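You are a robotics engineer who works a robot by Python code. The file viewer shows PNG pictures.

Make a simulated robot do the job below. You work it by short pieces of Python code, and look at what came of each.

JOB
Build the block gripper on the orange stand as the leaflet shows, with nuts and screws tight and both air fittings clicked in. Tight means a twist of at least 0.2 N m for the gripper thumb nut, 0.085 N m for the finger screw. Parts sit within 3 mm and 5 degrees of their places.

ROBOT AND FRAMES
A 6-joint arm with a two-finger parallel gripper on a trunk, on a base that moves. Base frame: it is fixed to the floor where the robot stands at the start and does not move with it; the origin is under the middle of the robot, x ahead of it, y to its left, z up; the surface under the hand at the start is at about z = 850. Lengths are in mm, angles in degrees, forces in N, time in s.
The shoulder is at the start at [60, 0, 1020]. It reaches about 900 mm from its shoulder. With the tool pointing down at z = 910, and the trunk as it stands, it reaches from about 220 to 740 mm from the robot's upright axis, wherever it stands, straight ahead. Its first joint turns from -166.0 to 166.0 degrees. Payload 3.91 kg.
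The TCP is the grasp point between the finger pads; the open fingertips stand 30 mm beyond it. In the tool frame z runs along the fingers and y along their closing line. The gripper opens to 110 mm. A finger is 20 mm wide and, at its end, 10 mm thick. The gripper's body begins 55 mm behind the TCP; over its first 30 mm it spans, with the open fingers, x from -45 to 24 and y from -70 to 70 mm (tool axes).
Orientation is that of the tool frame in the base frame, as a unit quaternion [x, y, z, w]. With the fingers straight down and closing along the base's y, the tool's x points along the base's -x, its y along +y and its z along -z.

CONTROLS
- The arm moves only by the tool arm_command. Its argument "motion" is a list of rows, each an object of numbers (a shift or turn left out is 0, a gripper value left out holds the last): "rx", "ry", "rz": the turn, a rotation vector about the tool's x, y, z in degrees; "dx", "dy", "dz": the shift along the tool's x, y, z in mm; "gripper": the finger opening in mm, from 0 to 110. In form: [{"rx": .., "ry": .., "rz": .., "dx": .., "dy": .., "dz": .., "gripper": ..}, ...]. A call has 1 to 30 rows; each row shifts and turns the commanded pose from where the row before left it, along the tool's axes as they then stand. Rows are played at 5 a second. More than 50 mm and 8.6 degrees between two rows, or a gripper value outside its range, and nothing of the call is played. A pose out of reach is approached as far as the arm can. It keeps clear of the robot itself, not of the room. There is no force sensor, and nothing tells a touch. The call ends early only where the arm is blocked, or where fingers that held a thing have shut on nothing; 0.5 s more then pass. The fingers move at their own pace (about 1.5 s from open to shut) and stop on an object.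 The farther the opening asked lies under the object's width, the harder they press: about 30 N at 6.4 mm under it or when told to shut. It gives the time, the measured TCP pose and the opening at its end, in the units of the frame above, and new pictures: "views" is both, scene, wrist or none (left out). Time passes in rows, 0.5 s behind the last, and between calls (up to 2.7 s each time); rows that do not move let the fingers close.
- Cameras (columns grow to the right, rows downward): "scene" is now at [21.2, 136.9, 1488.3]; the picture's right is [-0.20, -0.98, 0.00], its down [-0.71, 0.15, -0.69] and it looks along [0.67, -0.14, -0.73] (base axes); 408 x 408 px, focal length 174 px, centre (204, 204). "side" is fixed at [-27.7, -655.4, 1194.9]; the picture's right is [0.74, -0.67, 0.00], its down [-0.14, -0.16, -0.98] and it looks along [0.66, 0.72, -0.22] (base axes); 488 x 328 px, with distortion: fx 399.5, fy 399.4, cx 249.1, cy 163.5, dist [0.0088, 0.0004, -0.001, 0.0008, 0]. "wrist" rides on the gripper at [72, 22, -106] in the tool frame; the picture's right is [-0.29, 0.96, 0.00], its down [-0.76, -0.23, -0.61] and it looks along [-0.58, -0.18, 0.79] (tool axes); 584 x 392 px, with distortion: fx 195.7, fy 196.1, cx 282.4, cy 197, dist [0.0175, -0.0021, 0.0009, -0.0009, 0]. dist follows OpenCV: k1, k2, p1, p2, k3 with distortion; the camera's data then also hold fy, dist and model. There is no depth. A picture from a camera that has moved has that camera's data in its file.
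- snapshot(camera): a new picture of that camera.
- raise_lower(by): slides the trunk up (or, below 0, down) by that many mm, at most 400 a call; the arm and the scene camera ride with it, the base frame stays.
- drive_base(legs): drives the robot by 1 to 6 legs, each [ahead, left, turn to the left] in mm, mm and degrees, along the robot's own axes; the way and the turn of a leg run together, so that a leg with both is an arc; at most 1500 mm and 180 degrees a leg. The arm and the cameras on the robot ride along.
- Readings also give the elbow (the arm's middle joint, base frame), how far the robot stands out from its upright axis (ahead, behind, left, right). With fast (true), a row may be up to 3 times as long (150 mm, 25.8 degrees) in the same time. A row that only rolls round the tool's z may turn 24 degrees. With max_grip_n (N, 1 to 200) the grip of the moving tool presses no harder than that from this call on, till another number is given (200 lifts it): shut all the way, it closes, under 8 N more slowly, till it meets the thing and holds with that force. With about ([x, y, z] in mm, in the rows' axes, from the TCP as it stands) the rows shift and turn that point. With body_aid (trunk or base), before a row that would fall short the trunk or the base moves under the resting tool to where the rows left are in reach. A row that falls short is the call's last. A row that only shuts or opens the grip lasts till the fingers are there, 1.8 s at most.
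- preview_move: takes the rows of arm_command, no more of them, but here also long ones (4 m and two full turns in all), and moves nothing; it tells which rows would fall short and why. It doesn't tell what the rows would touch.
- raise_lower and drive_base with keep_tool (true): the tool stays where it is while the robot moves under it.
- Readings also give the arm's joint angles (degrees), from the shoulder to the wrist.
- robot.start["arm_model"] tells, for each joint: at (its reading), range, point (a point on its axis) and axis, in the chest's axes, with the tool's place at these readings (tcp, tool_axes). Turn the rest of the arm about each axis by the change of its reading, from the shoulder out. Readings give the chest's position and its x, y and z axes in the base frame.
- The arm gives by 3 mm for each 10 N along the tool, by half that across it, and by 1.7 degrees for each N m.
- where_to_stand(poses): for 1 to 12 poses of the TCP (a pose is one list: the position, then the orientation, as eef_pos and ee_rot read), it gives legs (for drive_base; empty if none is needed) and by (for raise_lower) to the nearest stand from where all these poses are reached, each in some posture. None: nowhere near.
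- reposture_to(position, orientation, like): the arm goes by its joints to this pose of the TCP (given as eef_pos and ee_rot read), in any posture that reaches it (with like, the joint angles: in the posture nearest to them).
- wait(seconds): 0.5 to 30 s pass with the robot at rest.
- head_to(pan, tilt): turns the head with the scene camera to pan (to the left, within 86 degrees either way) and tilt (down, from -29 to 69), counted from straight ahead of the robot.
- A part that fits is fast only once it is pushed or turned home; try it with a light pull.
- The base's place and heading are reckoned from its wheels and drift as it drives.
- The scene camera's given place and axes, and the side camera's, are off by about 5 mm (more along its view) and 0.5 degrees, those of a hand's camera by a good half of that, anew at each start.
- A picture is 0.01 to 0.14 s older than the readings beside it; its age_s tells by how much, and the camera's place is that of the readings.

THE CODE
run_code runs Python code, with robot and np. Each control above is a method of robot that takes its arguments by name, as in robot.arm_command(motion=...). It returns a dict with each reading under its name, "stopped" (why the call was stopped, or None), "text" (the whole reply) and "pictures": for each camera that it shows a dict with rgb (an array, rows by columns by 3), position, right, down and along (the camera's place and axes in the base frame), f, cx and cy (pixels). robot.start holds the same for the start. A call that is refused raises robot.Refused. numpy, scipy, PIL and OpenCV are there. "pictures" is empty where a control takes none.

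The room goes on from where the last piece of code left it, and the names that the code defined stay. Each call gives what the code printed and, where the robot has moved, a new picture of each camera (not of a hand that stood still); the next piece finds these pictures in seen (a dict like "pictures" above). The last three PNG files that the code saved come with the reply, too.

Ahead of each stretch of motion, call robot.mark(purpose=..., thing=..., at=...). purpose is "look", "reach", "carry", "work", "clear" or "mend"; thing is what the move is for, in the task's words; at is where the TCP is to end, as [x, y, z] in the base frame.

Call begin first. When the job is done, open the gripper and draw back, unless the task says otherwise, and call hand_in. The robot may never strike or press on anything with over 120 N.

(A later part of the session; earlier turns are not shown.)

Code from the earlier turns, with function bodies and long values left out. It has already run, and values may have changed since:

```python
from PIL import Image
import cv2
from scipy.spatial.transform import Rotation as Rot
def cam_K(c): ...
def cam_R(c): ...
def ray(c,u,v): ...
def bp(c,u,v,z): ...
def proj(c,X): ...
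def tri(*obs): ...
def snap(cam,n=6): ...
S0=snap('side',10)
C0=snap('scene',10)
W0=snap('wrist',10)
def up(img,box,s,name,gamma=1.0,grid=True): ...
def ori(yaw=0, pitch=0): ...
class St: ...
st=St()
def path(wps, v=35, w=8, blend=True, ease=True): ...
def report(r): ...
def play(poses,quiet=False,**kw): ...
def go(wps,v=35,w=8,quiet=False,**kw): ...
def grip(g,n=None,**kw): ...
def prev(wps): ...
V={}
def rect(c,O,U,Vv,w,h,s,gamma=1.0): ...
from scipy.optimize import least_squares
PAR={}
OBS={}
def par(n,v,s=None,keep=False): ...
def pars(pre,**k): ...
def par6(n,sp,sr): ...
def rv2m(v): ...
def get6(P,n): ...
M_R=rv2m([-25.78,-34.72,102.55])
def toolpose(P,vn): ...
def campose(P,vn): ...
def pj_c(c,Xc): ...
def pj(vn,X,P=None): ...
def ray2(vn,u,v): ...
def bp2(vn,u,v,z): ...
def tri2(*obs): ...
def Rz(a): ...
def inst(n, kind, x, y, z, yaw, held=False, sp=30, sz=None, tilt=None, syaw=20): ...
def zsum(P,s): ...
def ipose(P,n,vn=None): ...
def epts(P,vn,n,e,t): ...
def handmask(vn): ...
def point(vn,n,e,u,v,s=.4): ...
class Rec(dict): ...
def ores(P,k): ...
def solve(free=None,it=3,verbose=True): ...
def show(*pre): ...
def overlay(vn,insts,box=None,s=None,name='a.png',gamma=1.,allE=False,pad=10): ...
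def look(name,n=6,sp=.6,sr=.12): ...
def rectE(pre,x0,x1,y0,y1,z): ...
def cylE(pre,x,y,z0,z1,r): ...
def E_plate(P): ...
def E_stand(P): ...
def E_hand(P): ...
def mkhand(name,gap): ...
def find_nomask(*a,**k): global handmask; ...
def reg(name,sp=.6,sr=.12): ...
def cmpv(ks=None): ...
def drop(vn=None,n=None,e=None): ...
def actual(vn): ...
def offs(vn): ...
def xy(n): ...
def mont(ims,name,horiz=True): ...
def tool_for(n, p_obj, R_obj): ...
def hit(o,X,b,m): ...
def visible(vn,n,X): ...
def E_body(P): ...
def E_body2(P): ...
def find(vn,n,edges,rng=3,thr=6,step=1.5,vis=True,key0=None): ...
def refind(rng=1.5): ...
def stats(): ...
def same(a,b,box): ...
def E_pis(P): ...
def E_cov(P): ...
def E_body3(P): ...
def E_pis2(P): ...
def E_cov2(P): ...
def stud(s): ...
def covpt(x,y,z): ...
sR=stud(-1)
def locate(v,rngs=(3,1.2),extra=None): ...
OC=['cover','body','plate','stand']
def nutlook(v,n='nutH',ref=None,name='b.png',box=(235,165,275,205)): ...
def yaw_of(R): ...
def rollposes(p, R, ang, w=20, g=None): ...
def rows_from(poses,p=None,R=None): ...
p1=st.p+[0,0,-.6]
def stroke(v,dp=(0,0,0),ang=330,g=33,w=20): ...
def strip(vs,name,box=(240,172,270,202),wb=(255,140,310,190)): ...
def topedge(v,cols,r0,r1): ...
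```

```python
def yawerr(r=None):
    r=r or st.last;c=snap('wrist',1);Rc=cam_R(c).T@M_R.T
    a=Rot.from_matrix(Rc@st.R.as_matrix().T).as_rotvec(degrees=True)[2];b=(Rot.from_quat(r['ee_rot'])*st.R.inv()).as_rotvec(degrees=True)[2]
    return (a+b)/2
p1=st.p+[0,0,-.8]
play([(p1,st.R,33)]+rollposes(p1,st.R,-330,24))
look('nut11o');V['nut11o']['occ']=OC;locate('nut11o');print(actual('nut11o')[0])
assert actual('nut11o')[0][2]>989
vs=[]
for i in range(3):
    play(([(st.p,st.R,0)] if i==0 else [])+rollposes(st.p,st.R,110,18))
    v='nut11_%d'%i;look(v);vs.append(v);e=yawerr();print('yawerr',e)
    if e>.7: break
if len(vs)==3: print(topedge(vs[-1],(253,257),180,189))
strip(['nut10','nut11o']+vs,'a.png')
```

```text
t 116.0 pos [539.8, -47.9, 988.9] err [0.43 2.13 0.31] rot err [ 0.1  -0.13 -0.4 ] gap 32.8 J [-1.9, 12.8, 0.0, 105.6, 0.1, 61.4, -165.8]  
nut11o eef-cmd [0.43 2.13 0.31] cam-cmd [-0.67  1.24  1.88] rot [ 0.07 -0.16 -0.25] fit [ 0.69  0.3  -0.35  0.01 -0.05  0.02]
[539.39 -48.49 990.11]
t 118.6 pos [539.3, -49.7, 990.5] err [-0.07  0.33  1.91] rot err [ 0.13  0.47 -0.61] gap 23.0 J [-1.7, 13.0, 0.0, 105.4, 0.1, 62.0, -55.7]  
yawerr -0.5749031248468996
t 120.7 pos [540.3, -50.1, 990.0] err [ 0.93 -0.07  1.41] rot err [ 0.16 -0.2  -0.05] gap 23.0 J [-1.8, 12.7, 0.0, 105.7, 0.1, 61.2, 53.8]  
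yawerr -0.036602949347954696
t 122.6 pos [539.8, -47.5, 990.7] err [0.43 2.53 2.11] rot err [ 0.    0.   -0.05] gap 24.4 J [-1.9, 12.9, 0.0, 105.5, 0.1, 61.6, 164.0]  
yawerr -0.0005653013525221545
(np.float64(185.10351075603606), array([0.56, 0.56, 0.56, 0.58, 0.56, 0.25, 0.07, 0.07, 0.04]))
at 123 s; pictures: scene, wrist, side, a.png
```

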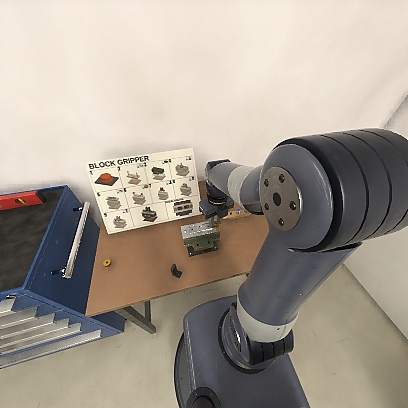

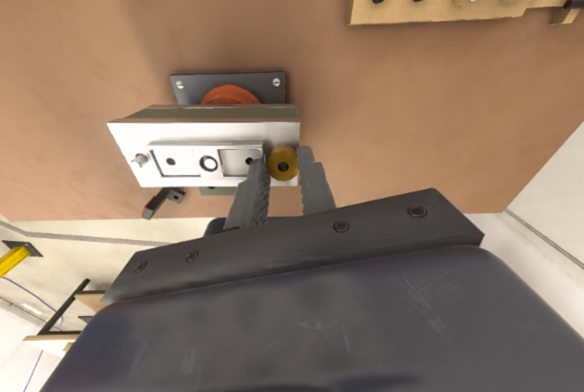

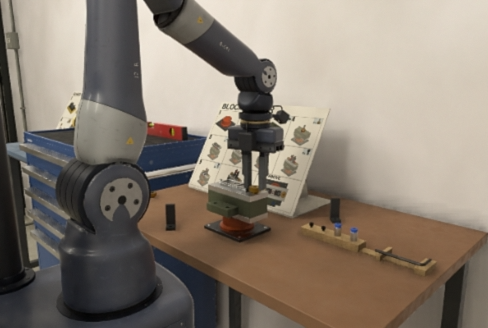

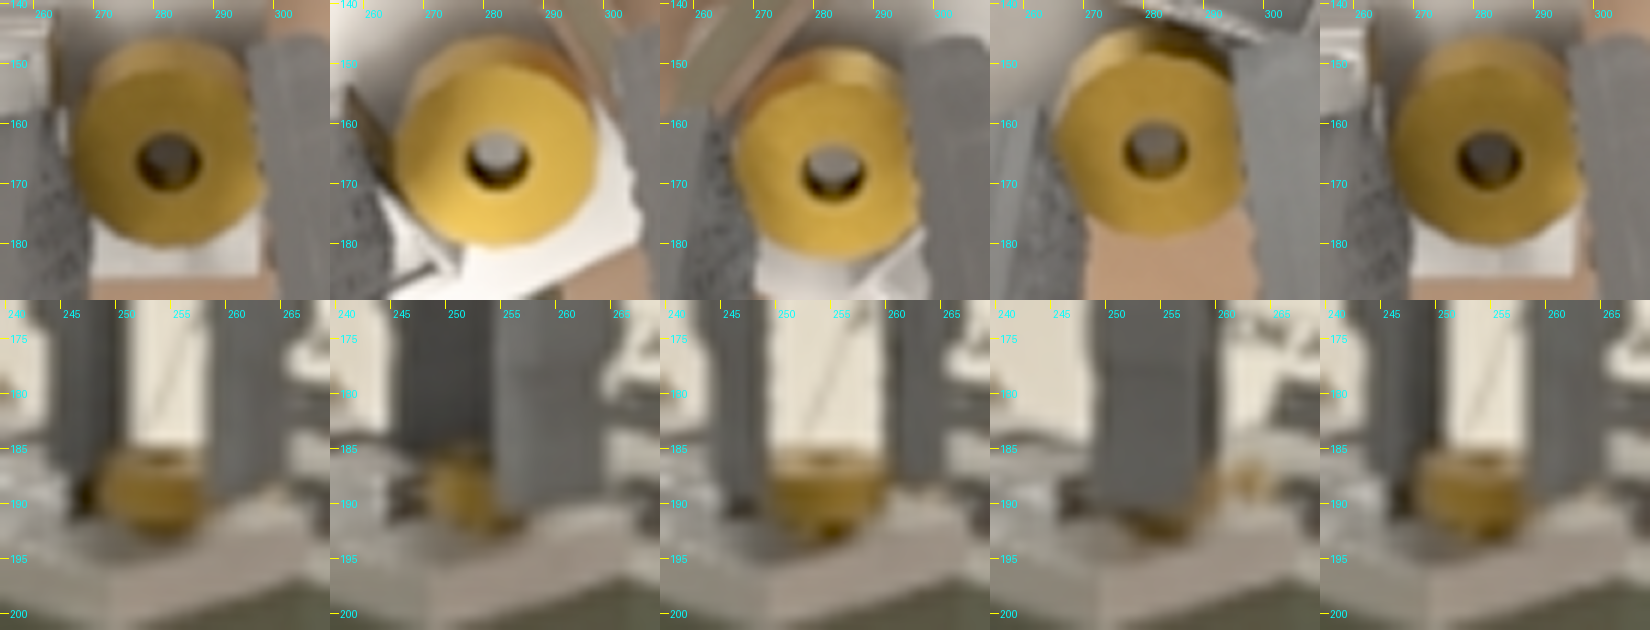

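```python
def nutshape(v,z,c0,verbose=True):
    n='tmpn';inst(n,'nut',c0[0],c0[1],z,0,sp=3,sz=.01,syaw=.01);drop(n=n)
    for rng in(3,1.5): find(v,n,['top','hole'],rng,vis=False);solve([n],verbose=False)
    drop(n=n);c=np.r_[xy(n),z+PAR['nt.H']]
    p,R=campose(PAR,v);s=16;g=(np.arange(36*s)-18*s)/s;xs,ys=np.meshgrid(g,g)
    X=np.stack([c[0]+xs,c[1]-ys,c[2]+0*xs],-1);uv=pj(v,X).astype(np.float32)
    a=cv2.remap(V[v]['rgb'],uv[...,0],uv[...,1],cv2.INTER_CUBIC)
    segs=[('top',i/4+1e-3,(i+1)/4) for i in range(4)];find(v,n,segs,1.5,vis=False,step=.5)
    q=np.vstack([OBS[k]['uv'] for k in OBS if k[1]==n]);drop(n=n)
    W=np.array([bp2(v,*u,c[2]) for u in q])-c;th=np.arctan2(W[:,1],W[:,0]);r=np.hypot(W[:,0],W[:,1]);out={}
    for N in(8,10,12,14,16):
        A=np.stack([np.cos(N*th),np.sin(N*th)]+[f(k*th) for k in(1,2,3) for f in(np.cos,np.sin)]+[0*th+1],1);w=np.ones(len(r))
        for _ in range(4): x=np.linalg.lstsq(A*w[:,None],r*w,rcond=None)[0];w=1/np.sqrt(1+((A@x-r)/.12)**2)
        out[N]=(round(float(np.hypot(x[0],x[1])),2),round(float(np.degrees(np.arctan2(x[1],x[0]))/N%(360/N)),1))
    if verbose: print(v,'yaw',round(yaw_of(Rot.from_matrix(V[v]['cmdR'])),1),c[:2],out)
    return Image.fromarray(a).resize((330,330)),out
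for v in vs: V[v]['occ']=OC;locate(v)
ims=[nutshape('nut1',849.9,xy('nutB0'))[0]]+[nutshape(v,z,sR)[0] for v,z in(('nut7',953.8),('nut9o',952.6),('nut9',951.4),('nut10o',951.4),('nut10',950.2),('nut11o',950.2),('nut11_0',950),('nut11_1',950),('nut11_2',950))]
mont([mont(ims[:5],None),mont(ims[5:],None)],'a.png',False)
for v in vs: print(actual(v)[0])
print(topedge('nut11_0',(253,257),180,189))
```

```text
nut11_0 eef-cmd [-0.07  0.33  1.91] cam-cmd [-1.38 -0.03  1.63] rot [ 0.03  0.31 -0.54] fit [-0.84  0.09 -1.39  0.21 -0.11 -0.18]
nut11_1 eef-cmd [ 0.93 -0.07  1.41] cam-cmd [ 0.74 -0.28  1.05] rot [ 0.1  -0.32 -0.02] fit [-1.29  0.64 -1.25 -0.02 -0.05 -0.14]
nut11_2 eef-cmd [0.43 2.53 2.11] cam-cmd [1.2  1.23 1.77] rot [-0.06 -0.03  0.05] fit [-1.83  0.83  0.12 -0.   -0.24  0.14]
nut1 yaw 35.0 [ 723.53 -262.25] {8: (0.0, 33.3), 10: (0.01, 5.1), 12: (0.01, 6.5), 14: (0.1, 12.6), 16: (0.02, 1.2)}
nut7 yaw 168.0 [538.93 -48.31] {8: (0.03, 41.2), 10: (0.08, 9.8), 12: (0.09, 29.6), 14: (0.15, 2.9), 16: (0.05, 18.2)}
nut9o yaw 168.0 [538.98 -48.01] {8: (0.06, 38.0), 10: (0.02, 20.2), 12: (0.04, 21.0), 14: (0.09, 22.6), 16: (0.02, 19.3)}
nut9 yaw -162.0 [537.48 -47.92] {8: (0.09, 21.7), 10: (0.09, 18.6), 12: (0.09, 15.9), 14: (0.1, 13.9), 16: (0.07, 12.1)}
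nut10o yaw 168.0 [537.78 -48.09] {8: (0.03, 7.6), 10: (0.02, 34.3), 12: (0.02, 26.1), 14: (0.11, 15.1), 16: (0.04, 14.8)}
nut10 yaw -162.0 [537.82 -48.06] {8: (0.03, 15.0), 10: (0.03, 17.6), 12: (0.08, 20.9), 14: (0.11, 20.2), 16: (0.08, 19.8)}
nut11o yaw 168.0 [538.81 -47.97] {8: (0.13, 35.4), 10: (0.08, 5.6), 12: (0.02, 18.9), 14: (0.12, 18.9), 16: (0.08, 14.7)}
nut11_0 yaw 58.0 [538.24 -47.97] {8: (0.04, 15.9), 10: (0.04, 16.0), 12: (0.07, 20.5), 14: (0.09, 0.9), 16: (0.06, 9.1)}
nut11_1 yaw -52.0 [538.21 -48.39] {8: (0.05, 19.8), 10: (0.1, 4.9), 12: (0.11, 23.2), 14: (0.14, 10.3), 16: (0.08, 1.2)}
nut11_2 yaw -162.0 [537.85 -48.18] {8: (0.04, 3.7), 10: (0.06, 12.8), 12: (0.04, 6.2), 14: (0.11, 4.3), 16: (0.12, 5.6)}
[537.15 -49.97 988.83]
[538.82 -49.68 988.39]
[538.73 -47.98 990.48]
(np.float64(185.22269733857928), array([0.54, 0.54, 0.54, 0.56, 0.54, 0.25, 0.08, 0.09, 0.03]))
at 123 s; pictures: a.png
```

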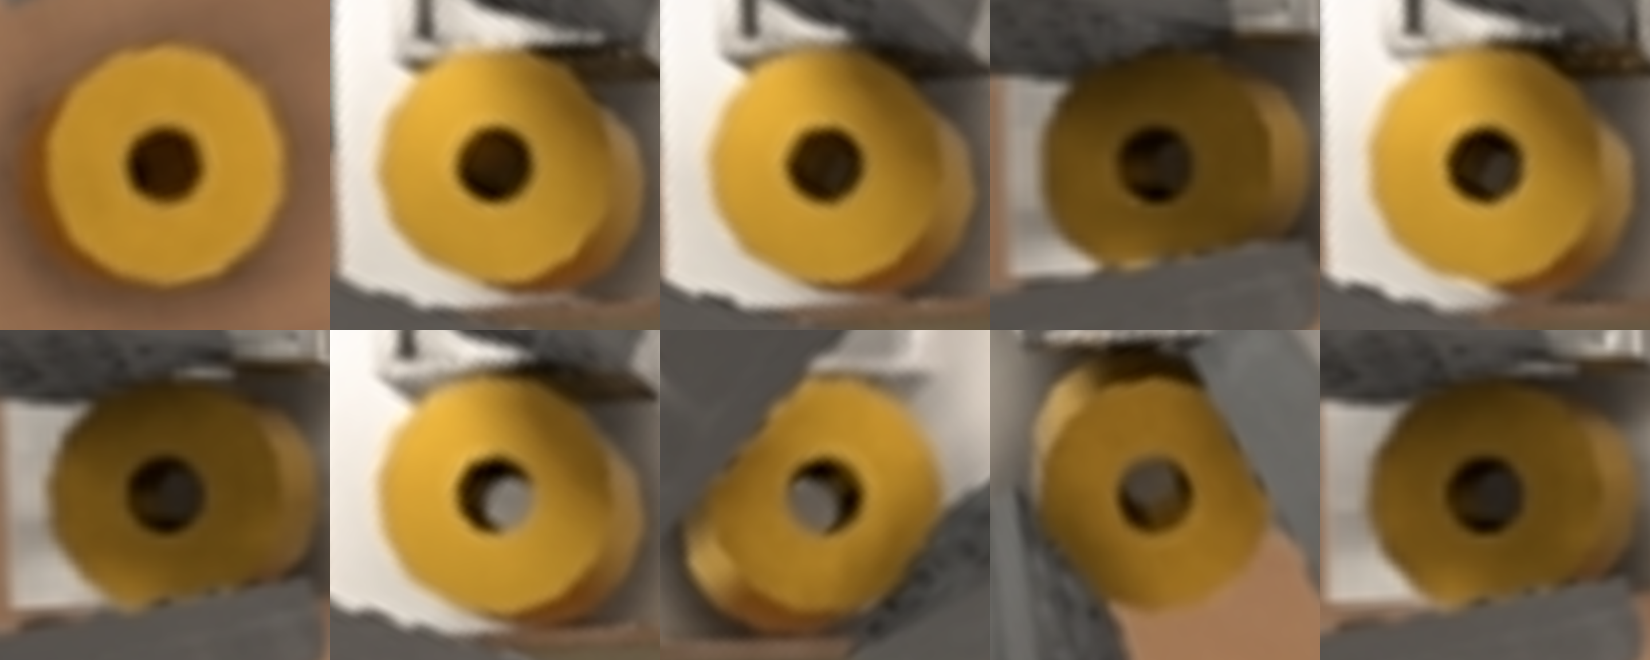

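```python
p1=st.p+[-.4,0,0]
play([(p1,st.R,33)]+rollposes(p1,st.R,-330,24))
def nutphase(v,z=949,c=None):
    look(v);V[v]['occ']=OC;locate(v);im,o=nutshape(v,z,sR if c is None else c,False);print(v,'phase',o[14],'yawerr %.2f'%yawerr(),'tcp',actual(v)[0]);return im,o[14][1]
im,ph=nutphase('nut12o');ims=[im]
for i in range(3):
    play(([(st.p,st.R,0)] if i==0 else [])+rollposes(st.p,st.R,90,18))
    im,ph2=nutphase('nut12_%d'%i);ims.append(im);dph=(ph2-ph+12.86)%25.71-12.86;ph=ph2;print('dphase',dph)
    if abs(dph)<4 or yawerr()>.7: break
mont(ims,'a.png')
```

```text
t 126.4 pos [540.0, -48.0, 990.8] err [1.03 2.03 2.21] rot err [-0.34  0.04 -0.29] gap 33.6 J [-2.1, 13.0, 0.0, 105.3, -0.3, 61.8, -165.3]  
nut12o eef-cmd [1.03 2.03 2.21] cam-cmd [ 0.83 -0.15  1.69] rot [-0.24  0.12 -0.25] fit [-0.93  1.    0.06 -0.08 -0.33 -0.04]
nut12o phase (0.1, 3.9) yawerr -0.27 tcp [538.86 -49.18 990.34]
t 128.6 pos [539.3, -47.2, 990.4] err [0.33 2.83 1.81] rot err [ 0.06 -0.25 -0.66] gap 23.6 J [-2.0, 12.7, 0.0, 105.8, 0.1, 61.2, -75.4]  
nut12_0 eef-cmd [0.33 2.83 1.81] cam-cmd [0.24 1.48 0.55] rot [ 0.06 -0.26 -0.65] fit [-1.11  0.93 -0.39  0.2  -0.08 -0.12]
nut12_0 phase (0.16, 2.5) yawerr -0.66 tcp [538.1  -47.62 988.75]
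dphase -1.4000000000000004
at 129 s; pictures: scene, wrist, side, a.png
```

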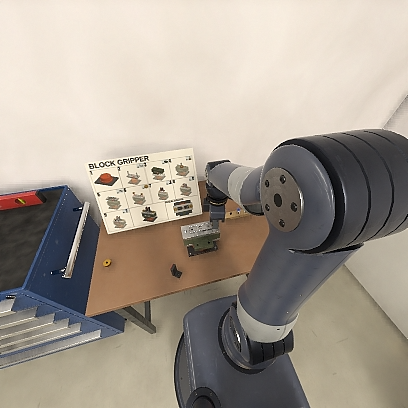

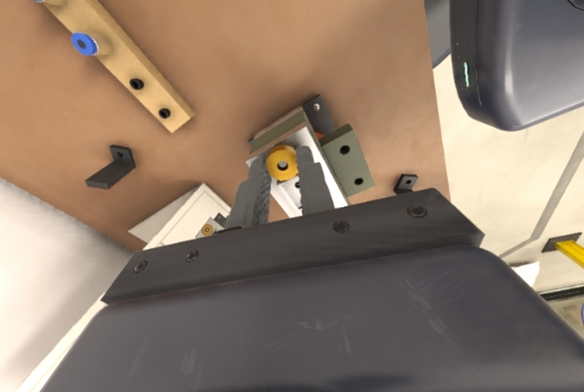

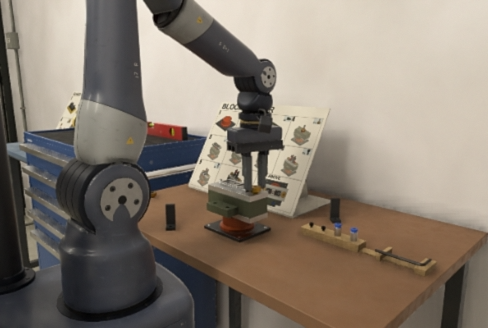

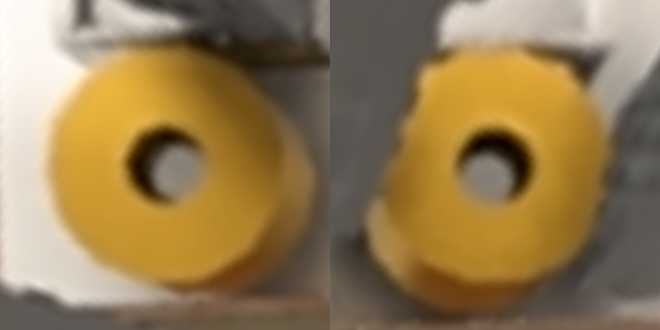

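```python
def relpose(a,b,z=849.5,extra_mask=None,verbose=True):
    # pose of view b from background features of view a (points taken on the table plane or far away)
    ga,gb=[cv2.resize(cv2.cvtColor(V[k]['rgb'],cv2.COLOR_RGB2GRAY),None,fx=2,fy=2,interpolation=cv2.INTER_CUBIC) for k in(a,b)]
    gb=np.clip(gb*(ga.mean()/gb.mean()),0,255).astype(np.uint8)
    m=cv2.dilate(handmask(a),np.ones((17,17),np.uint8))
    p,R=ipose(PAR,'body');X=np.array([[x,y,zz] for x in(-80,80) for y in(-38,68) for zz in(-14,70)])@R.T+p
    cv2.fillConvexPoly(m,cv2.convexHull(np.round(pj(a,X)).astype(np.int32)),1)
    m=cv2.resize(1-m,None,fx=2,fy=2,interpolation=cv2.INTER_NEAREST)
    p0=cv2.goodFeaturesToTrack(ga,150,.02,10,mask=m,blockSize=7)
    p1,s,e=cv2.calcOpticalFlowPyrLK(ga,gb,p0,None,winSize=(25,25),maxLevel=2)
    ok=s[:,0]==1;u0=(p0[ok,0]-.5)/2;u1=(p1[ok,0]-.5)/2
    X=[]
    for u in u0:
        o,d=ray2(a,*u);q=bp2(a,*u,z)
        X.append(q if (d[2]<0 and 375<q[0]<940 and -420<q[1]<420) else o+d*min(1500,-o[2]/min(d[2],-.01)))
    X=np.array(X);cp,cR=campose(PAR,a);tp,tR=toolpose(PAR,a)
    def f(x):
        dR=rv2m(x[3:]);return (pj_c(V[a],(X-(tp+x[:3]+dR@(cp-tp)))@(dR@cR))-u1).ravel()
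    r=least_squares(f,np.zeros(6),loss='soft_l1',f_scale=.2)
    if verbose: print(a,b,len(X),r.x,'res',np.median(abs(r.fun)).round(2),'reading',Rot.from_matrix(V[b]['cR']@V[a]['cR'].T).as_rotvec(degrees=True))
    return r.x
for b in('nut8','nut9','nut10','nut11_2'): relpose('nut6',b)
for b in('nut7','nut9o','nut10o','nut11o','nut12o'): relpose('nut5',b)
strip(['nut11_0','nut11_2','nut12o','nut12_0'],'a.png')
```

```text
nut6 nut8 60 [ 1.4   0.46 -1.64  0.01 -0.04 -0.42] res 0.15 reading [-0.14 -0.24 -0.42]
nut6 nut9 60 [ 1.41  0.5  -1.58 -0.02 -0.15 -0.59] res 0.12 reading [-0.14 -0.15 -0.5 ]
nut6 nut10 60 [ 1.15  0.45 -1.22  0.01 -0.11 -0.7 ] res 0.12 reading [-0.1  -0.18 -0.66]
nut6 nut11_2 60 [ 0.93  0.67 -1.74 -0.14 -0.11 -0.18] res 0.1 reading [-0.28 -0.24 -0.23]
nut5 nut7 117 [ 1.4  -0.13 -2.26 -0.16 -0.15 -0.15] res 0.15 reading [-0.05 -0.16 -0.17]
nut5 nut9o 117 [ 0.9  -0.23 -3.09 -0.29 -0.17 -0.03] res 0.18 reading [-0.29 -0.25 -0.08]
nut5 nut10o 117 [ 0.97 -0.14 -2.59 -0.11 -0.   -0.5 ] res 0.19 reading [ 0.08 -0.11 -0.54]
nut5 nut11o 113 [ 0.92  0.54 -3.53  0.08 -0.18 -0.45] res 0.23 reading [ 0.13 -0.28 -0.45]
nut5 nut12o 117 [ 1.24 -0.32 -3.05 -0.33  0.01 -0.52] res 0.2 reading [-0.18 -0.01 -0.44]
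at 129 s; pictures: a.png
```

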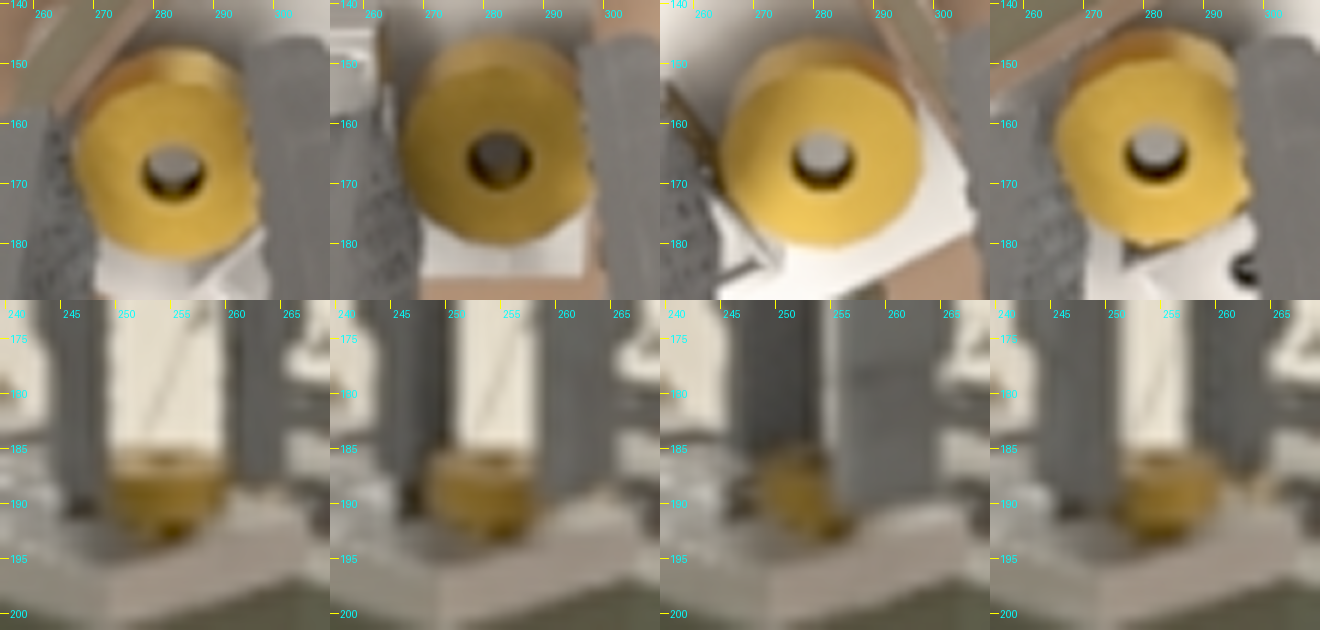

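```python
def holeimg(v,z,c0):
    n='tmpn';inst(n,'nut',c0[0],c0[1],z,0,sp=3,sz=.01,syaw=.01);drop(n=n)
    for rng in(3,1.5): find(v,n,['top'],rng,vis=False);solve([n],verbose=False)
    drop(n=n);c=np.r_[xy(n),z+PAR['nt.H']];cp=campose(PAR,v)[0];u=(cp-c)*[1,1,0];tan=np.linalg.norm(u)/(cp-c)[2];u/=np.linalg.norm(u);w=np.cross(u,[0,0,1])
    s=24;g=(np.arange(14*s)-7*s)/s;xs,ys=np.meshgrid(g,g);X=c+xs[...,None]*w-ys[...,None]*u;uv=pj(v,X).astype(np.float32)
    a=cv2.remap(V[v]['rgb'],uv[...,0],uv[...,1],cv2.INTER_CUBIC)
    pb=a[:,7*s-20:7*s+20,2].mean(1).astype(float);pr=a[:,7*s-20:7*s+20,0].mean(1).astype(float)
    from scipy.ndimage import gaussian_filter1d as gf
    db=gf(pb,4,order=1);dr=gf(pr,4,order=1);i=db[5*s:11*s].argmin()+5*s;j=dr[i:].argmax()+i
    print(v,'crescent mm %.2f'%((j-i)/s),'tan %.2f'%tan)
    return Image.fromarray(a)
mont([holeimg(v,949.5,sR) for v in('nut10o','nut11o','nut11_0','nut12o','nut12_0')],'a.png')
```

```text
nut10o crescent mm 3.92 tan 0.54
nut11o crescent mm 3.42 tan 0.55
nut11_0 crescent mm 2.88 tan 0.56
nut12o crescent mm 2.83 tan 0.54
nut12_0 crescent mm 2.79 tan 0.55
at 129 s; pictures: a.png
```

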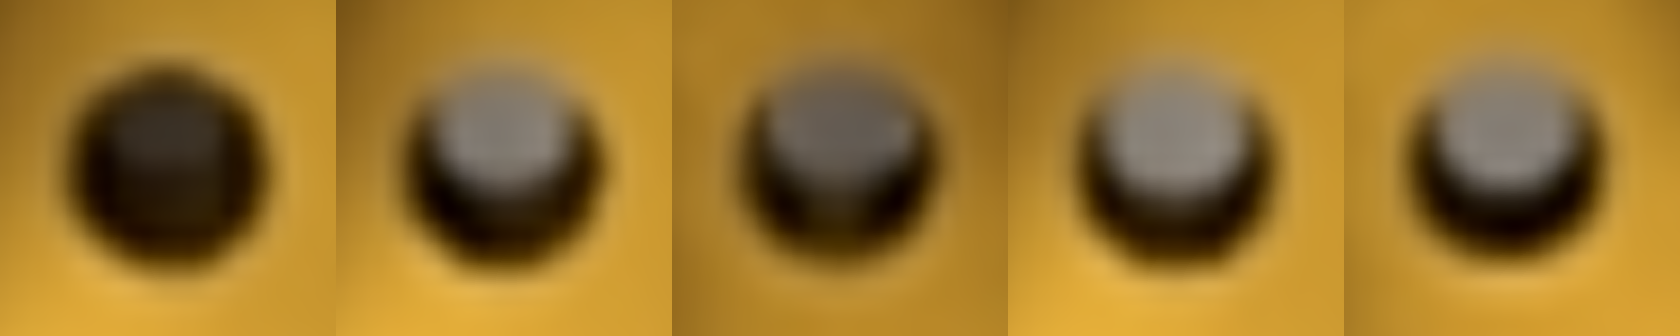

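```python
ims=[]
for i in (1,2):
    play(rollposes(st.p,st.R,120,18))
    v='nut12_%d'%i;im,ph2=nutphase(v);ims.append(mont([im,holeimg(v,949,sR)],None,False))
    if yawerr()>.5: break
mont(ims,'a.png')
```

```text
t 130.5 pos [539.5, -47.7, 990.7] err [0.53 2.33 2.11] rot err [ 0.02 -0.26 -0.2 ] gap 24.5 J [-1.9, 12.8, 0.0, 105.5, 0.1, 61.5, 44.0]  
nut12_1 eef-cmd [0.53 2.33 2.11] cam-cmd [ 0.27 -0.13  1.72] rot [-0.12 -0.11 -0.17] fit [-0.7   1.08 -2.02  0.1  -0.09 -0.14]
nut12_1 phase (0.12, 12.9) yawerr -0.18 tcp [538.53 -49.08 988.29]
nut12_1 crescent mm 3.04 tan 0.55
t 132.4 pos [540.0, -48.5, 990.4] err [1.03 1.53 1.81] rot err [-0.04  0.23 -0.05] gap 23.2 J [-2.0, 12.9, 0.0, 105.5, -0.1, 61.8, 164.3]  
nut12_2 eef-cmd [1.03 1.53 1.81] cam-cmd [-1.98  0.64  1.01] rot [-0.17  0.22 -0.04] fit [ 0.54  1.38  0.05  0.02 -0.09 -0.02]
nut12_2 phase (0.11, 13.4) yawerr -0.05 tcp [537.53 -48.01 989.65]
nut12_2 crescent mm 2.88 tan 0.54
at 132 s; pictures: scene, wrist, side, a.png
```

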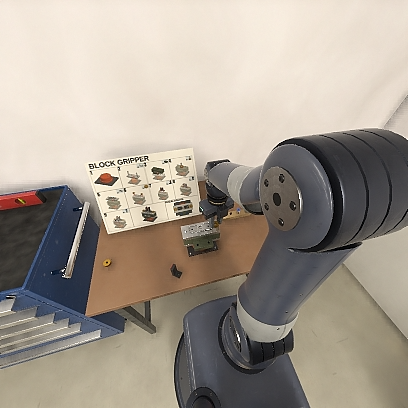

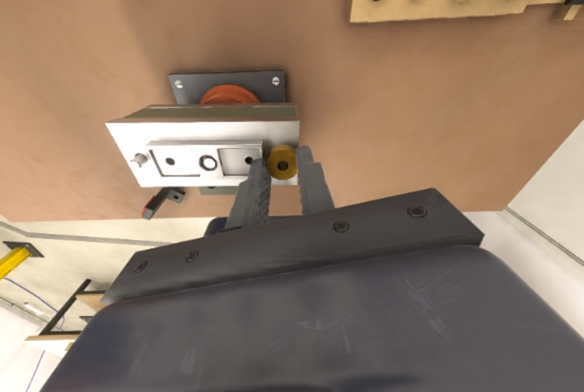

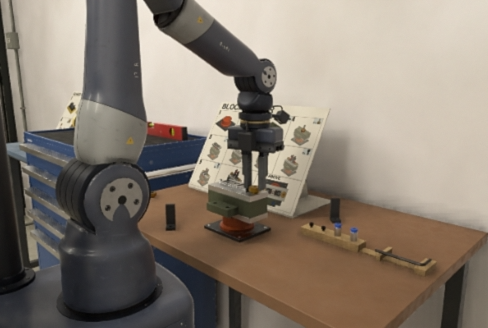

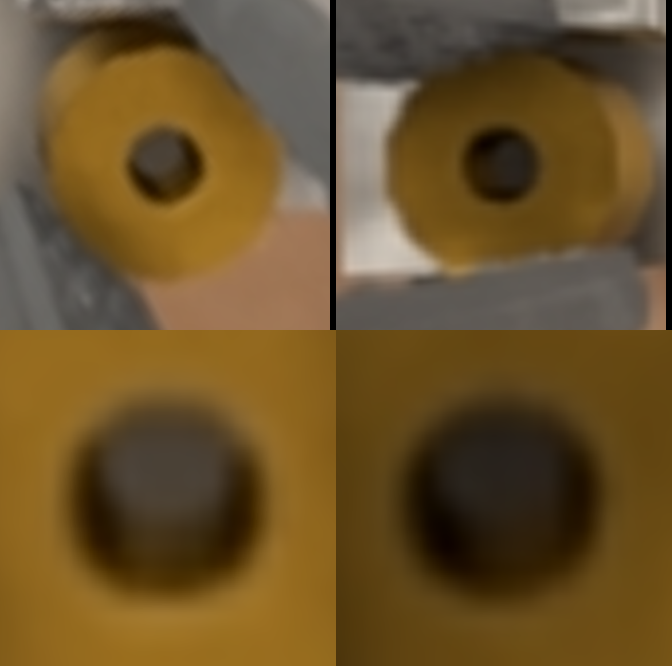

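```python
grip(33)
im,ph=nutphase('nut13a');relpose('nut12_2','nut13a')
for v in('nut10','nut11_2','nut12_2','nut13a'): print(topedge(v,(253,257),180,189))
mont([im,holeimg('nut13a',949,sR),overlay('nut13a_s',['cover'],name=None,s=16,box=(238,172,272,205),gamma=.7)],'a.png')
```

```text
t 132.9 pos [539.9, -48.9, 989.5] err [0.93 1.13 0.91] rot err [-0.04  0.23 -0.62] gap 33.2 J [-1.9, 12.9, 0.0, 105.4, -0.1, 61.8, 164.7]  
nut13a eef-cmd [0.93 1.13 0.91] cam-cmd [-0.63  0.36  1.53] rot [-0.11  0.24 -0.58] fit [-0.21  0.82 -0.06 -0.07 -0.25  0.07]
nut13a phase (0.09, 12.5) yawerr -0.60 tcp [538.12 -48.85 990.06]
nut12_2 nut13a 46 [ 0.3  -0.54  0.29 -0.06  0.09 -0.53] res 0.15 reading [ 0.06  0.02 -0.53]
(np.float64(184.98114697945164), array([0.56, 0.56, 0.56, 0.58, 0.57, 0.18, 0.05, 0.07, 0.03]))
(np.float64(185.10351075603606), array([0.56, 0.56, 0.56, 0.58, 0.56, 0.25, 0.07, 0.07, 0.04]))
(np.float64(185.11996381710142), array([0.56, 0.56, 0.56, 0.58, 0.56, 0.26, 0.07, 0.07, 0.04]))
(np.float64(185.1733583974428), array([0.54, 0.54, 0.54, 0.56, 0.55, 0.27, 0.08, 0.08, 0.05]))
nut13a crescent mm 3.58 tan 0.54
at 133 s; pictures: scene, wrist, side, a.png
```

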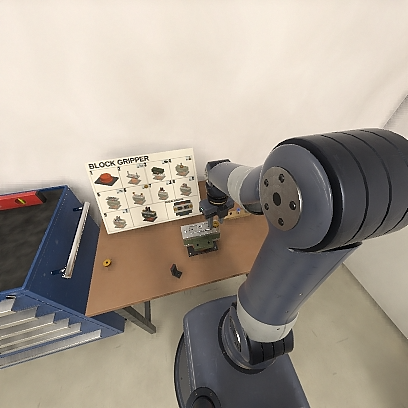

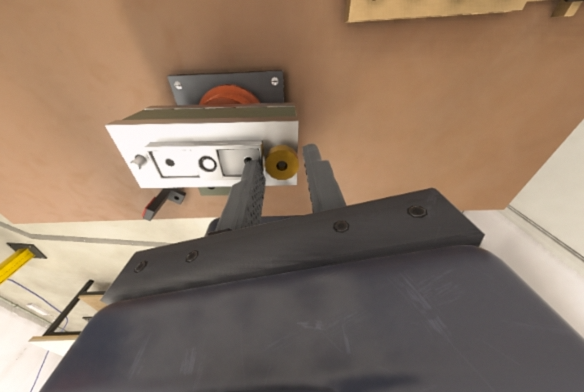

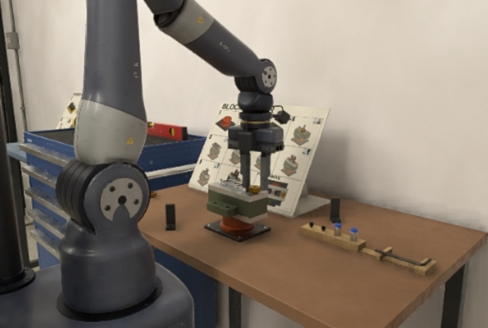

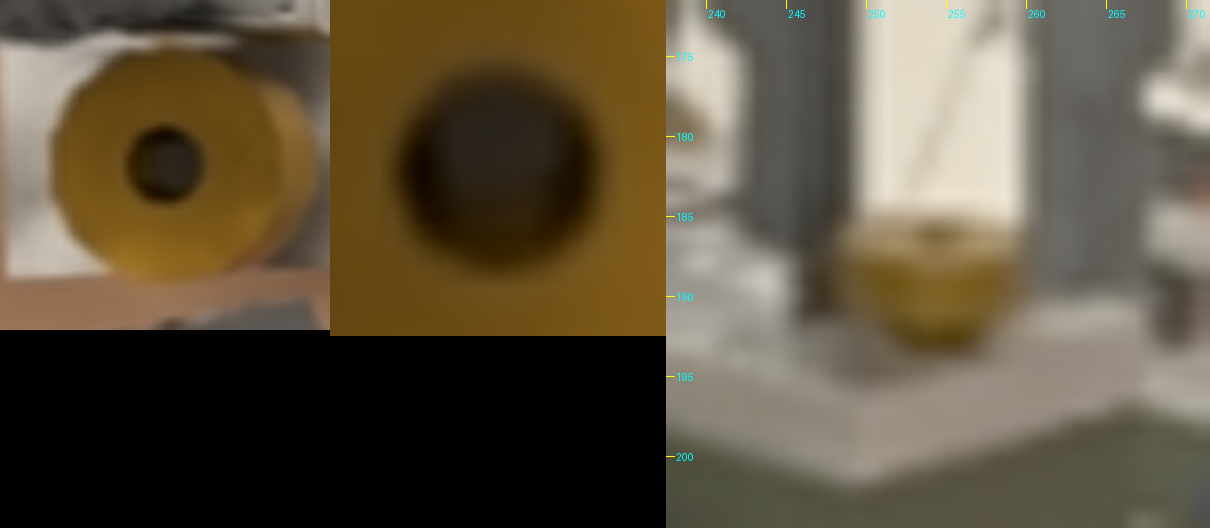

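```python
print('handle',tri((S0,122,180),(C0,96,237),(W0,553,60)))
print('cab top corner',tri((S0,96,152),(C0,66,240)))
print(tri((S0,205,137),(C0,88,166)))
```

```text
handle (array([482.77, 487.27, 884.08]), [array([ 0.9, -1.4]), array([-0.5,  1.6]), array([-2.8,  2. ])])
cab top corner (array([428.62, 535.58, 969.05]), [array([ 0.9, -0.6]), array([-0.2,  0.9])])
(array([859.15, 562.05, 975.39]), [array([ 2. , -2.4]), array([-0.2,  2.3])])
at 133 s; pictures: none, as the robot has not moved
```

```python
m=xy('nutA0')
robot.mark(purpose='reach',thing='second gripper thumb nut',at=[float(m[0]),float(m[1]),887])
p0=st.p.copy()
go([(p0+[0,0,25],ori(-155),36),([530,150,1010],ori(-85),40),(np.r_[m,935]+[0,-10,0],ori(0),42),(np.r_[m,906],ori(10),42)],v=30,w=8.4)
look('nutA1')
for rng in(4,2,1.2):
    find('nutA1','nutA0',['top','hole'],rng);solve(['v_nutA1'],verbose=False)
point('plate1_s','nutA0','c',151.4,191.7,.6)
solve(['v_nutA1','nutA0']);cmpv(['nutA1']);show('nutA0')
mont([overlay('nutA1',['nutA0'],name=None,s=10,allE=True),up(V['nutA1_s']['rgb'],(200,170,275,230),12,None,.7)],'a.png')
```

```text
t 137.8 pos [523.0, 371.4, 905.5] err [ 4.15  0.16 -0.5 ] rot err [-0.23 -0.02 -0.48] gap 42.1 J [-53.7, 47.4, 0.0, 69.1, -0.2, 63.6, 44.4]  
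median px 0.11 n 174
nutA1 eef-cmd [ 4.15  0.16 -0.5 ] cam-cmd [ 2.82  0.65 -0.58] rot [-0.4  -0.12 -0.51] fit [ 0.28  0.88 -0.    0.03 -0.01 -0.  ]
nutA0 x=518.80(0.2) y=371.12(0.2) yaw=-0.00(0.0)
at 138 s; pictures: scene, wrist, side, a.png
```

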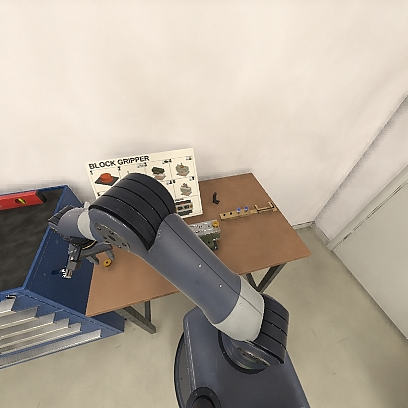

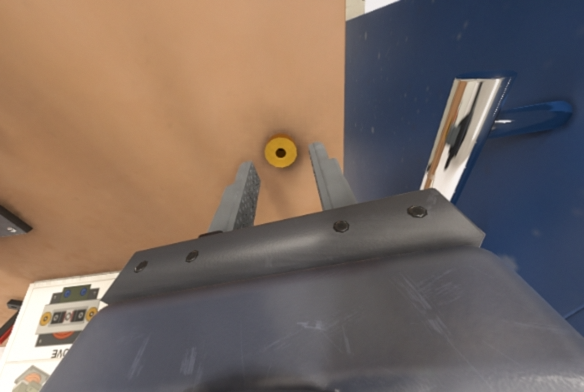

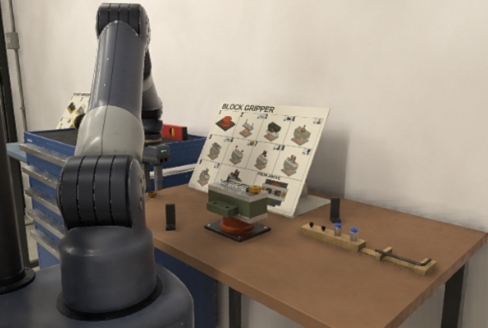

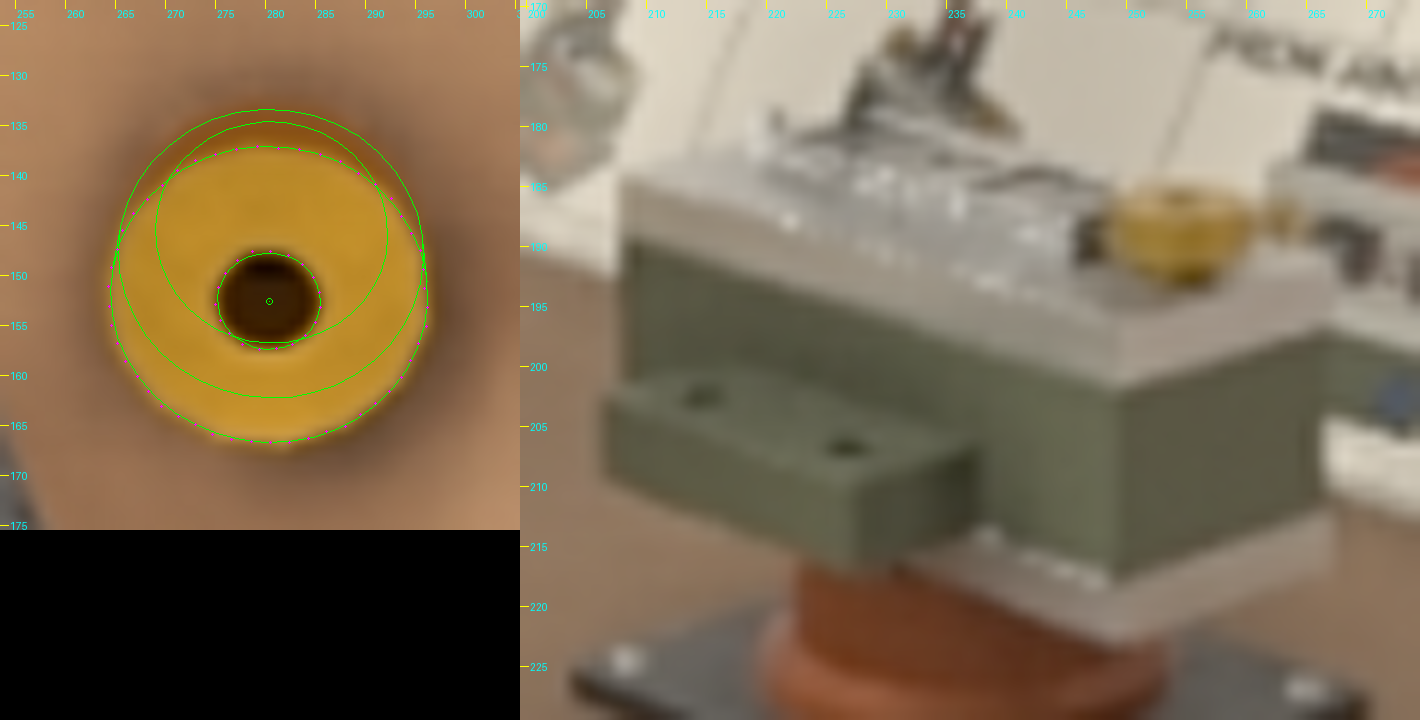

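```python
o=offs('nutA1');o[2]=.3;o[:2]*=.85;tg=np.r_[xy('nutA0'),886.6]
go([(tg-o+[0,0,8],st.R,36),(tg-o,st.R,36)],v=10)
grip(0)
look('nutA2')
inst('nutG','nut',0,0,-37.3,0,held=True,sp=3,sz=1,syaw=.01)
for rng in(3,1.2):
    find('nutA2','nutG',['top','hole'],rng);solve(['nutG'],verbose=False)
show('nutG');cmpv(['nutA2'])
sL=stud(1);print(sL)
tp,_=tool_for('nutG',sL+[0,0,5],Rz(186));tR=ori(186);tp=tp-[0,1,1]
robot.mark(purpose='carry',thing='gripper thumb nut onto the left stud',at=[float(sL[0]),float(sL[1]),992])
p0=st.p.copy()
go([(p0+[0,0,35],ori(18)),(p0+[5,-70,110],ori(75)),(tp+[0,12,14],ori(178)),(tp+[0,0,6],tR),(tp,tR)],v=22,w=8.4)
look('nutA3');V['nutA3']['occ']=['nutG','cover2','body2','stand']
inst('cover2','cover',*xy('cover'),'cover.z',PAR['cover.yaw'],sp=1,syaw=1);inst('body2','body',*xy('body'),'body.z',PAR['body.yaw'],sp=1,syaw=1)
for v in [k for k in V if k.startswith('nut') and k[3].isdigit() and k not in('nut1','nut2','nut3','nut4','nut5','nut1_s')]: drop(v)
OC=['cover2','body2','stand'];CV='cover2';BD='body2'
def locate(v,rngs=(3,1.2),also=[],quiet=False):
    for rng in rngs:
        find(v,BD,['lxp','lyp','lxm','pp','pm'],rng);find(v,CV,['txp','txm','typ','tym'],rng);find(v,'stand',['tym','txp','txm','typ'],min(rng,2))
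        solve(['v_'+v+'.']+also,verbose=False)
    if not quiet: cmpv([v])
inst('nutR','nut',538,-48,949.3,0,sp=1,sz=.7,syaw=.01);OC.append('nutR');V['nutA3']['occ']=['nutG']+OC
for rng in(3,1.2): find('nutA3','nutG',['top','hole'],rng);solve(['nutG'],verbose=False)
reg('nut13a');V['nut13a']['occ']=OC
locate('nut13a',also=['cover2','body2']);locate('nutA3',also=['cover2','body2'])
for rng in(3,1.2):
    for v in('nut13a','nutA3'): find(v,'nutR',['top','hole'],rng)
    solve(['nutR','cover2','body2','v_nut13a','v_nutA3'],verbose=False)
show('nutG','cover2','body2','nutR');cmpv(['nutA3'])
overlay('nutA3',['nutG','cover2','nutR','stand'],name='a.png',s=5)
```

```text
t 139.1 pos [520.1, 371.4, 886.4] err [3.93 1.58 0.1 ] rot err [-0.23 -0.02 -0.6 ] gap 37.0 J [-54.0, 48.8, 0.0, 70.2, -0.2, 61.1, 44.8]  
t 139.9 pos [520.6, 371.3, 886.8] err [4.43 1.48 0.5 ] rot err [-0.1  -0.12 -0.48] gap 23.1 J [-53.9, 48.7, 0.0, 70.3, -0.1, 60.9, 44.6]  
nutG x=-0.55(0.5) y=-0.24(0.2) yaw=-0.00(0.0) z=-37.39(0.8)
nutA2 eef-cmd [4.43 1.48 0.5 ] cam-cmd [3.47 1.32 0.46] rot [-0.16 -0.1  -0.5 ] fit [0. 0. 0. 0. 0. 0.]
[534.77  65.06 958.89]
t 144.9 pos [536.5, 66.7, 1001.5] err [2.26 2.94 1.22] rot err [-0.01  0.11 -0.27] gap 23.1 J [-20.9, 14.6, 0.0, 101.1, 0.0, 64.3, -164.8]  
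nut13a eef-cmd [0.93 1.13 0.91] cam-cmd [-0.63  0.36  1.53] rot [-0.11  0.24 -0.58] fit [ 0.72  0.73 -0.46 -0.01 -0.09 -0.05]
nutA3 eef-cmd [2.26 2.94 1.22] cam-cmd [1.38 1.36 0.74] rot [ 0.03  0.16 -0.27] fit [ 0.01  0.55  0.1  -0.04 -0.04  0.03]
nutG x=-0.55(0.4) y=-0.26(0.2) yaw=-0.00(0.0) z=-37.34(0.7)
cover2 x=537.77(0.2) y=8.97(0.2) yaw=91.90(0.2)
body2 x=537.40(0.2) y=9.15(0.4) yaw=91.96(0.4)
nutR x=539.04(0.3) y=-48.42(0.2) yaw=-0.00(0.0) z=949.79(0.3)
nutA3 eef-cmd [2.26 2.94 1.22] cam-cmd [1.38 1.36 0.74] rot [ 0.03  0.16 -0.27] fit [ 0.07  0.51  0.06 -0.03 -0.03  0.02]
at 145 s; pictures: scene, wrist, side, a.png
```

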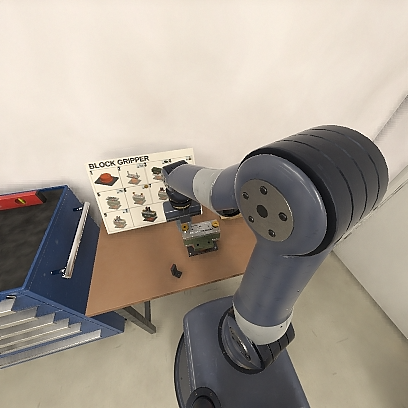

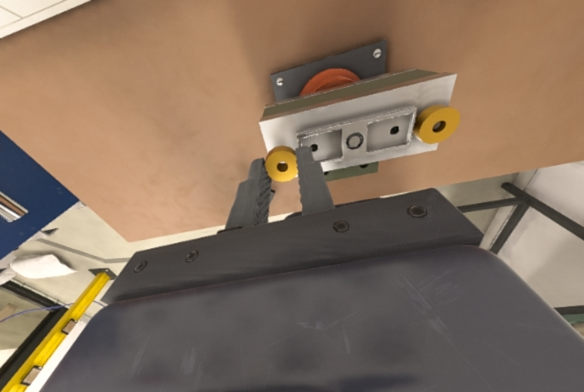

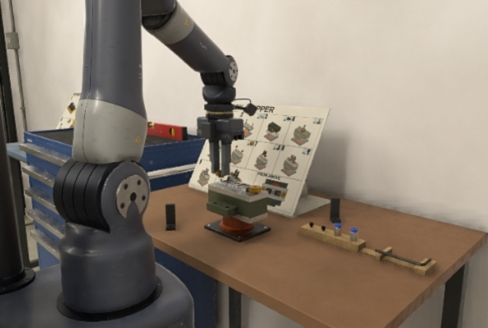

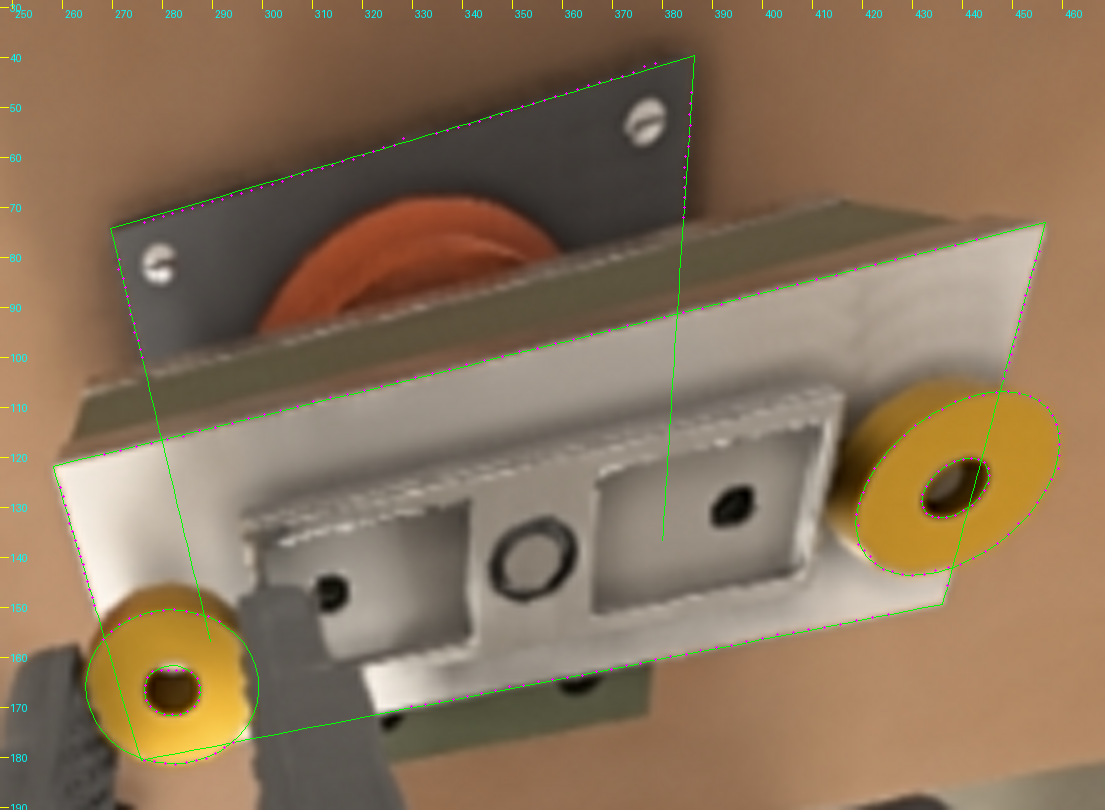

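```python
sL=np.array([535.5,65.3,958.9])
print(pj('nut13a',[sL]));up(V['nut13a']['rgb'],(122,145,157,175),16,'a.png',1.5)
d=sL-ipose(PAR,'nutG','nutA3')[0];print(d)
p0=st.p.copy()
play([(p0+[d[0],d[1],-2.5],st.R,None),(p0+d+[0,0,1],st.R,None),(p0+d+[0,0,-1.5],st.R,None),(p0+d+[0,0,-3.8],st.R,None)])
def nutlook(v,n,ref,box):
    look(v);V[v]['occ']=[n]+OC;locate(v)
    n2=n+'_'+v;inst(n2,'nut',PAR[n+'.x'],PAR[n+'.y'],PAR[n+'.z'],0,held=True,sp=2,sz=.01,syaw=.01)
    for rng in(3,1.2): find(v,n2,['top','hole'],rng,vis=False);solve([n2],verbose=False)
    show(n2);drop(n=n2)
    print('nut-ref',ipose(PAR,n,v)[0]-ref,'tcp',actual(v)[0],'offs',offs(v))
    mont([overlay(v,[n,CV],name=None,s=5,box=(220,90,380,220),allE=True),overlay(v+'_s',[n],name=None,s=14,allE=True,box=box)],'b.png')
nutlook('nutA4','nutG',sL,(200,158,240,198))
```

```text
[[134.08 165.78]]
[-0.64 -0.64 -4.83]
t 145.9 pos [536.5, 64.8, 996.3] err [2.89 1.68 4.65] rot err [-0.01  0.11 -0.27] gap 23.1 J [-20.6, 15.0, 0.0, 101.6, 0.1, 63.3, -165.0]  
nutA4 eef-cmd [2.89 1.68 4.65] cam-cmd [1.28 0.46 7.2 ] rot [ 0.14  0.01 -0.24] fit [ 0.74  0.36 -1.56  0.08 -0.07 -0.07]
nutG_nutA4 x=-0.60(0.2) y=-0.23(0.2) yaw=0.00(0.0) z=-37.34(0.0)
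nut-ref [ 0.69 -0.9   1.05] tcp [535.63  63.94 997.28] offs [2.02 0.82 5.64]
at 146 s; pictures: scene, wrist, side, a.png, b.png
```

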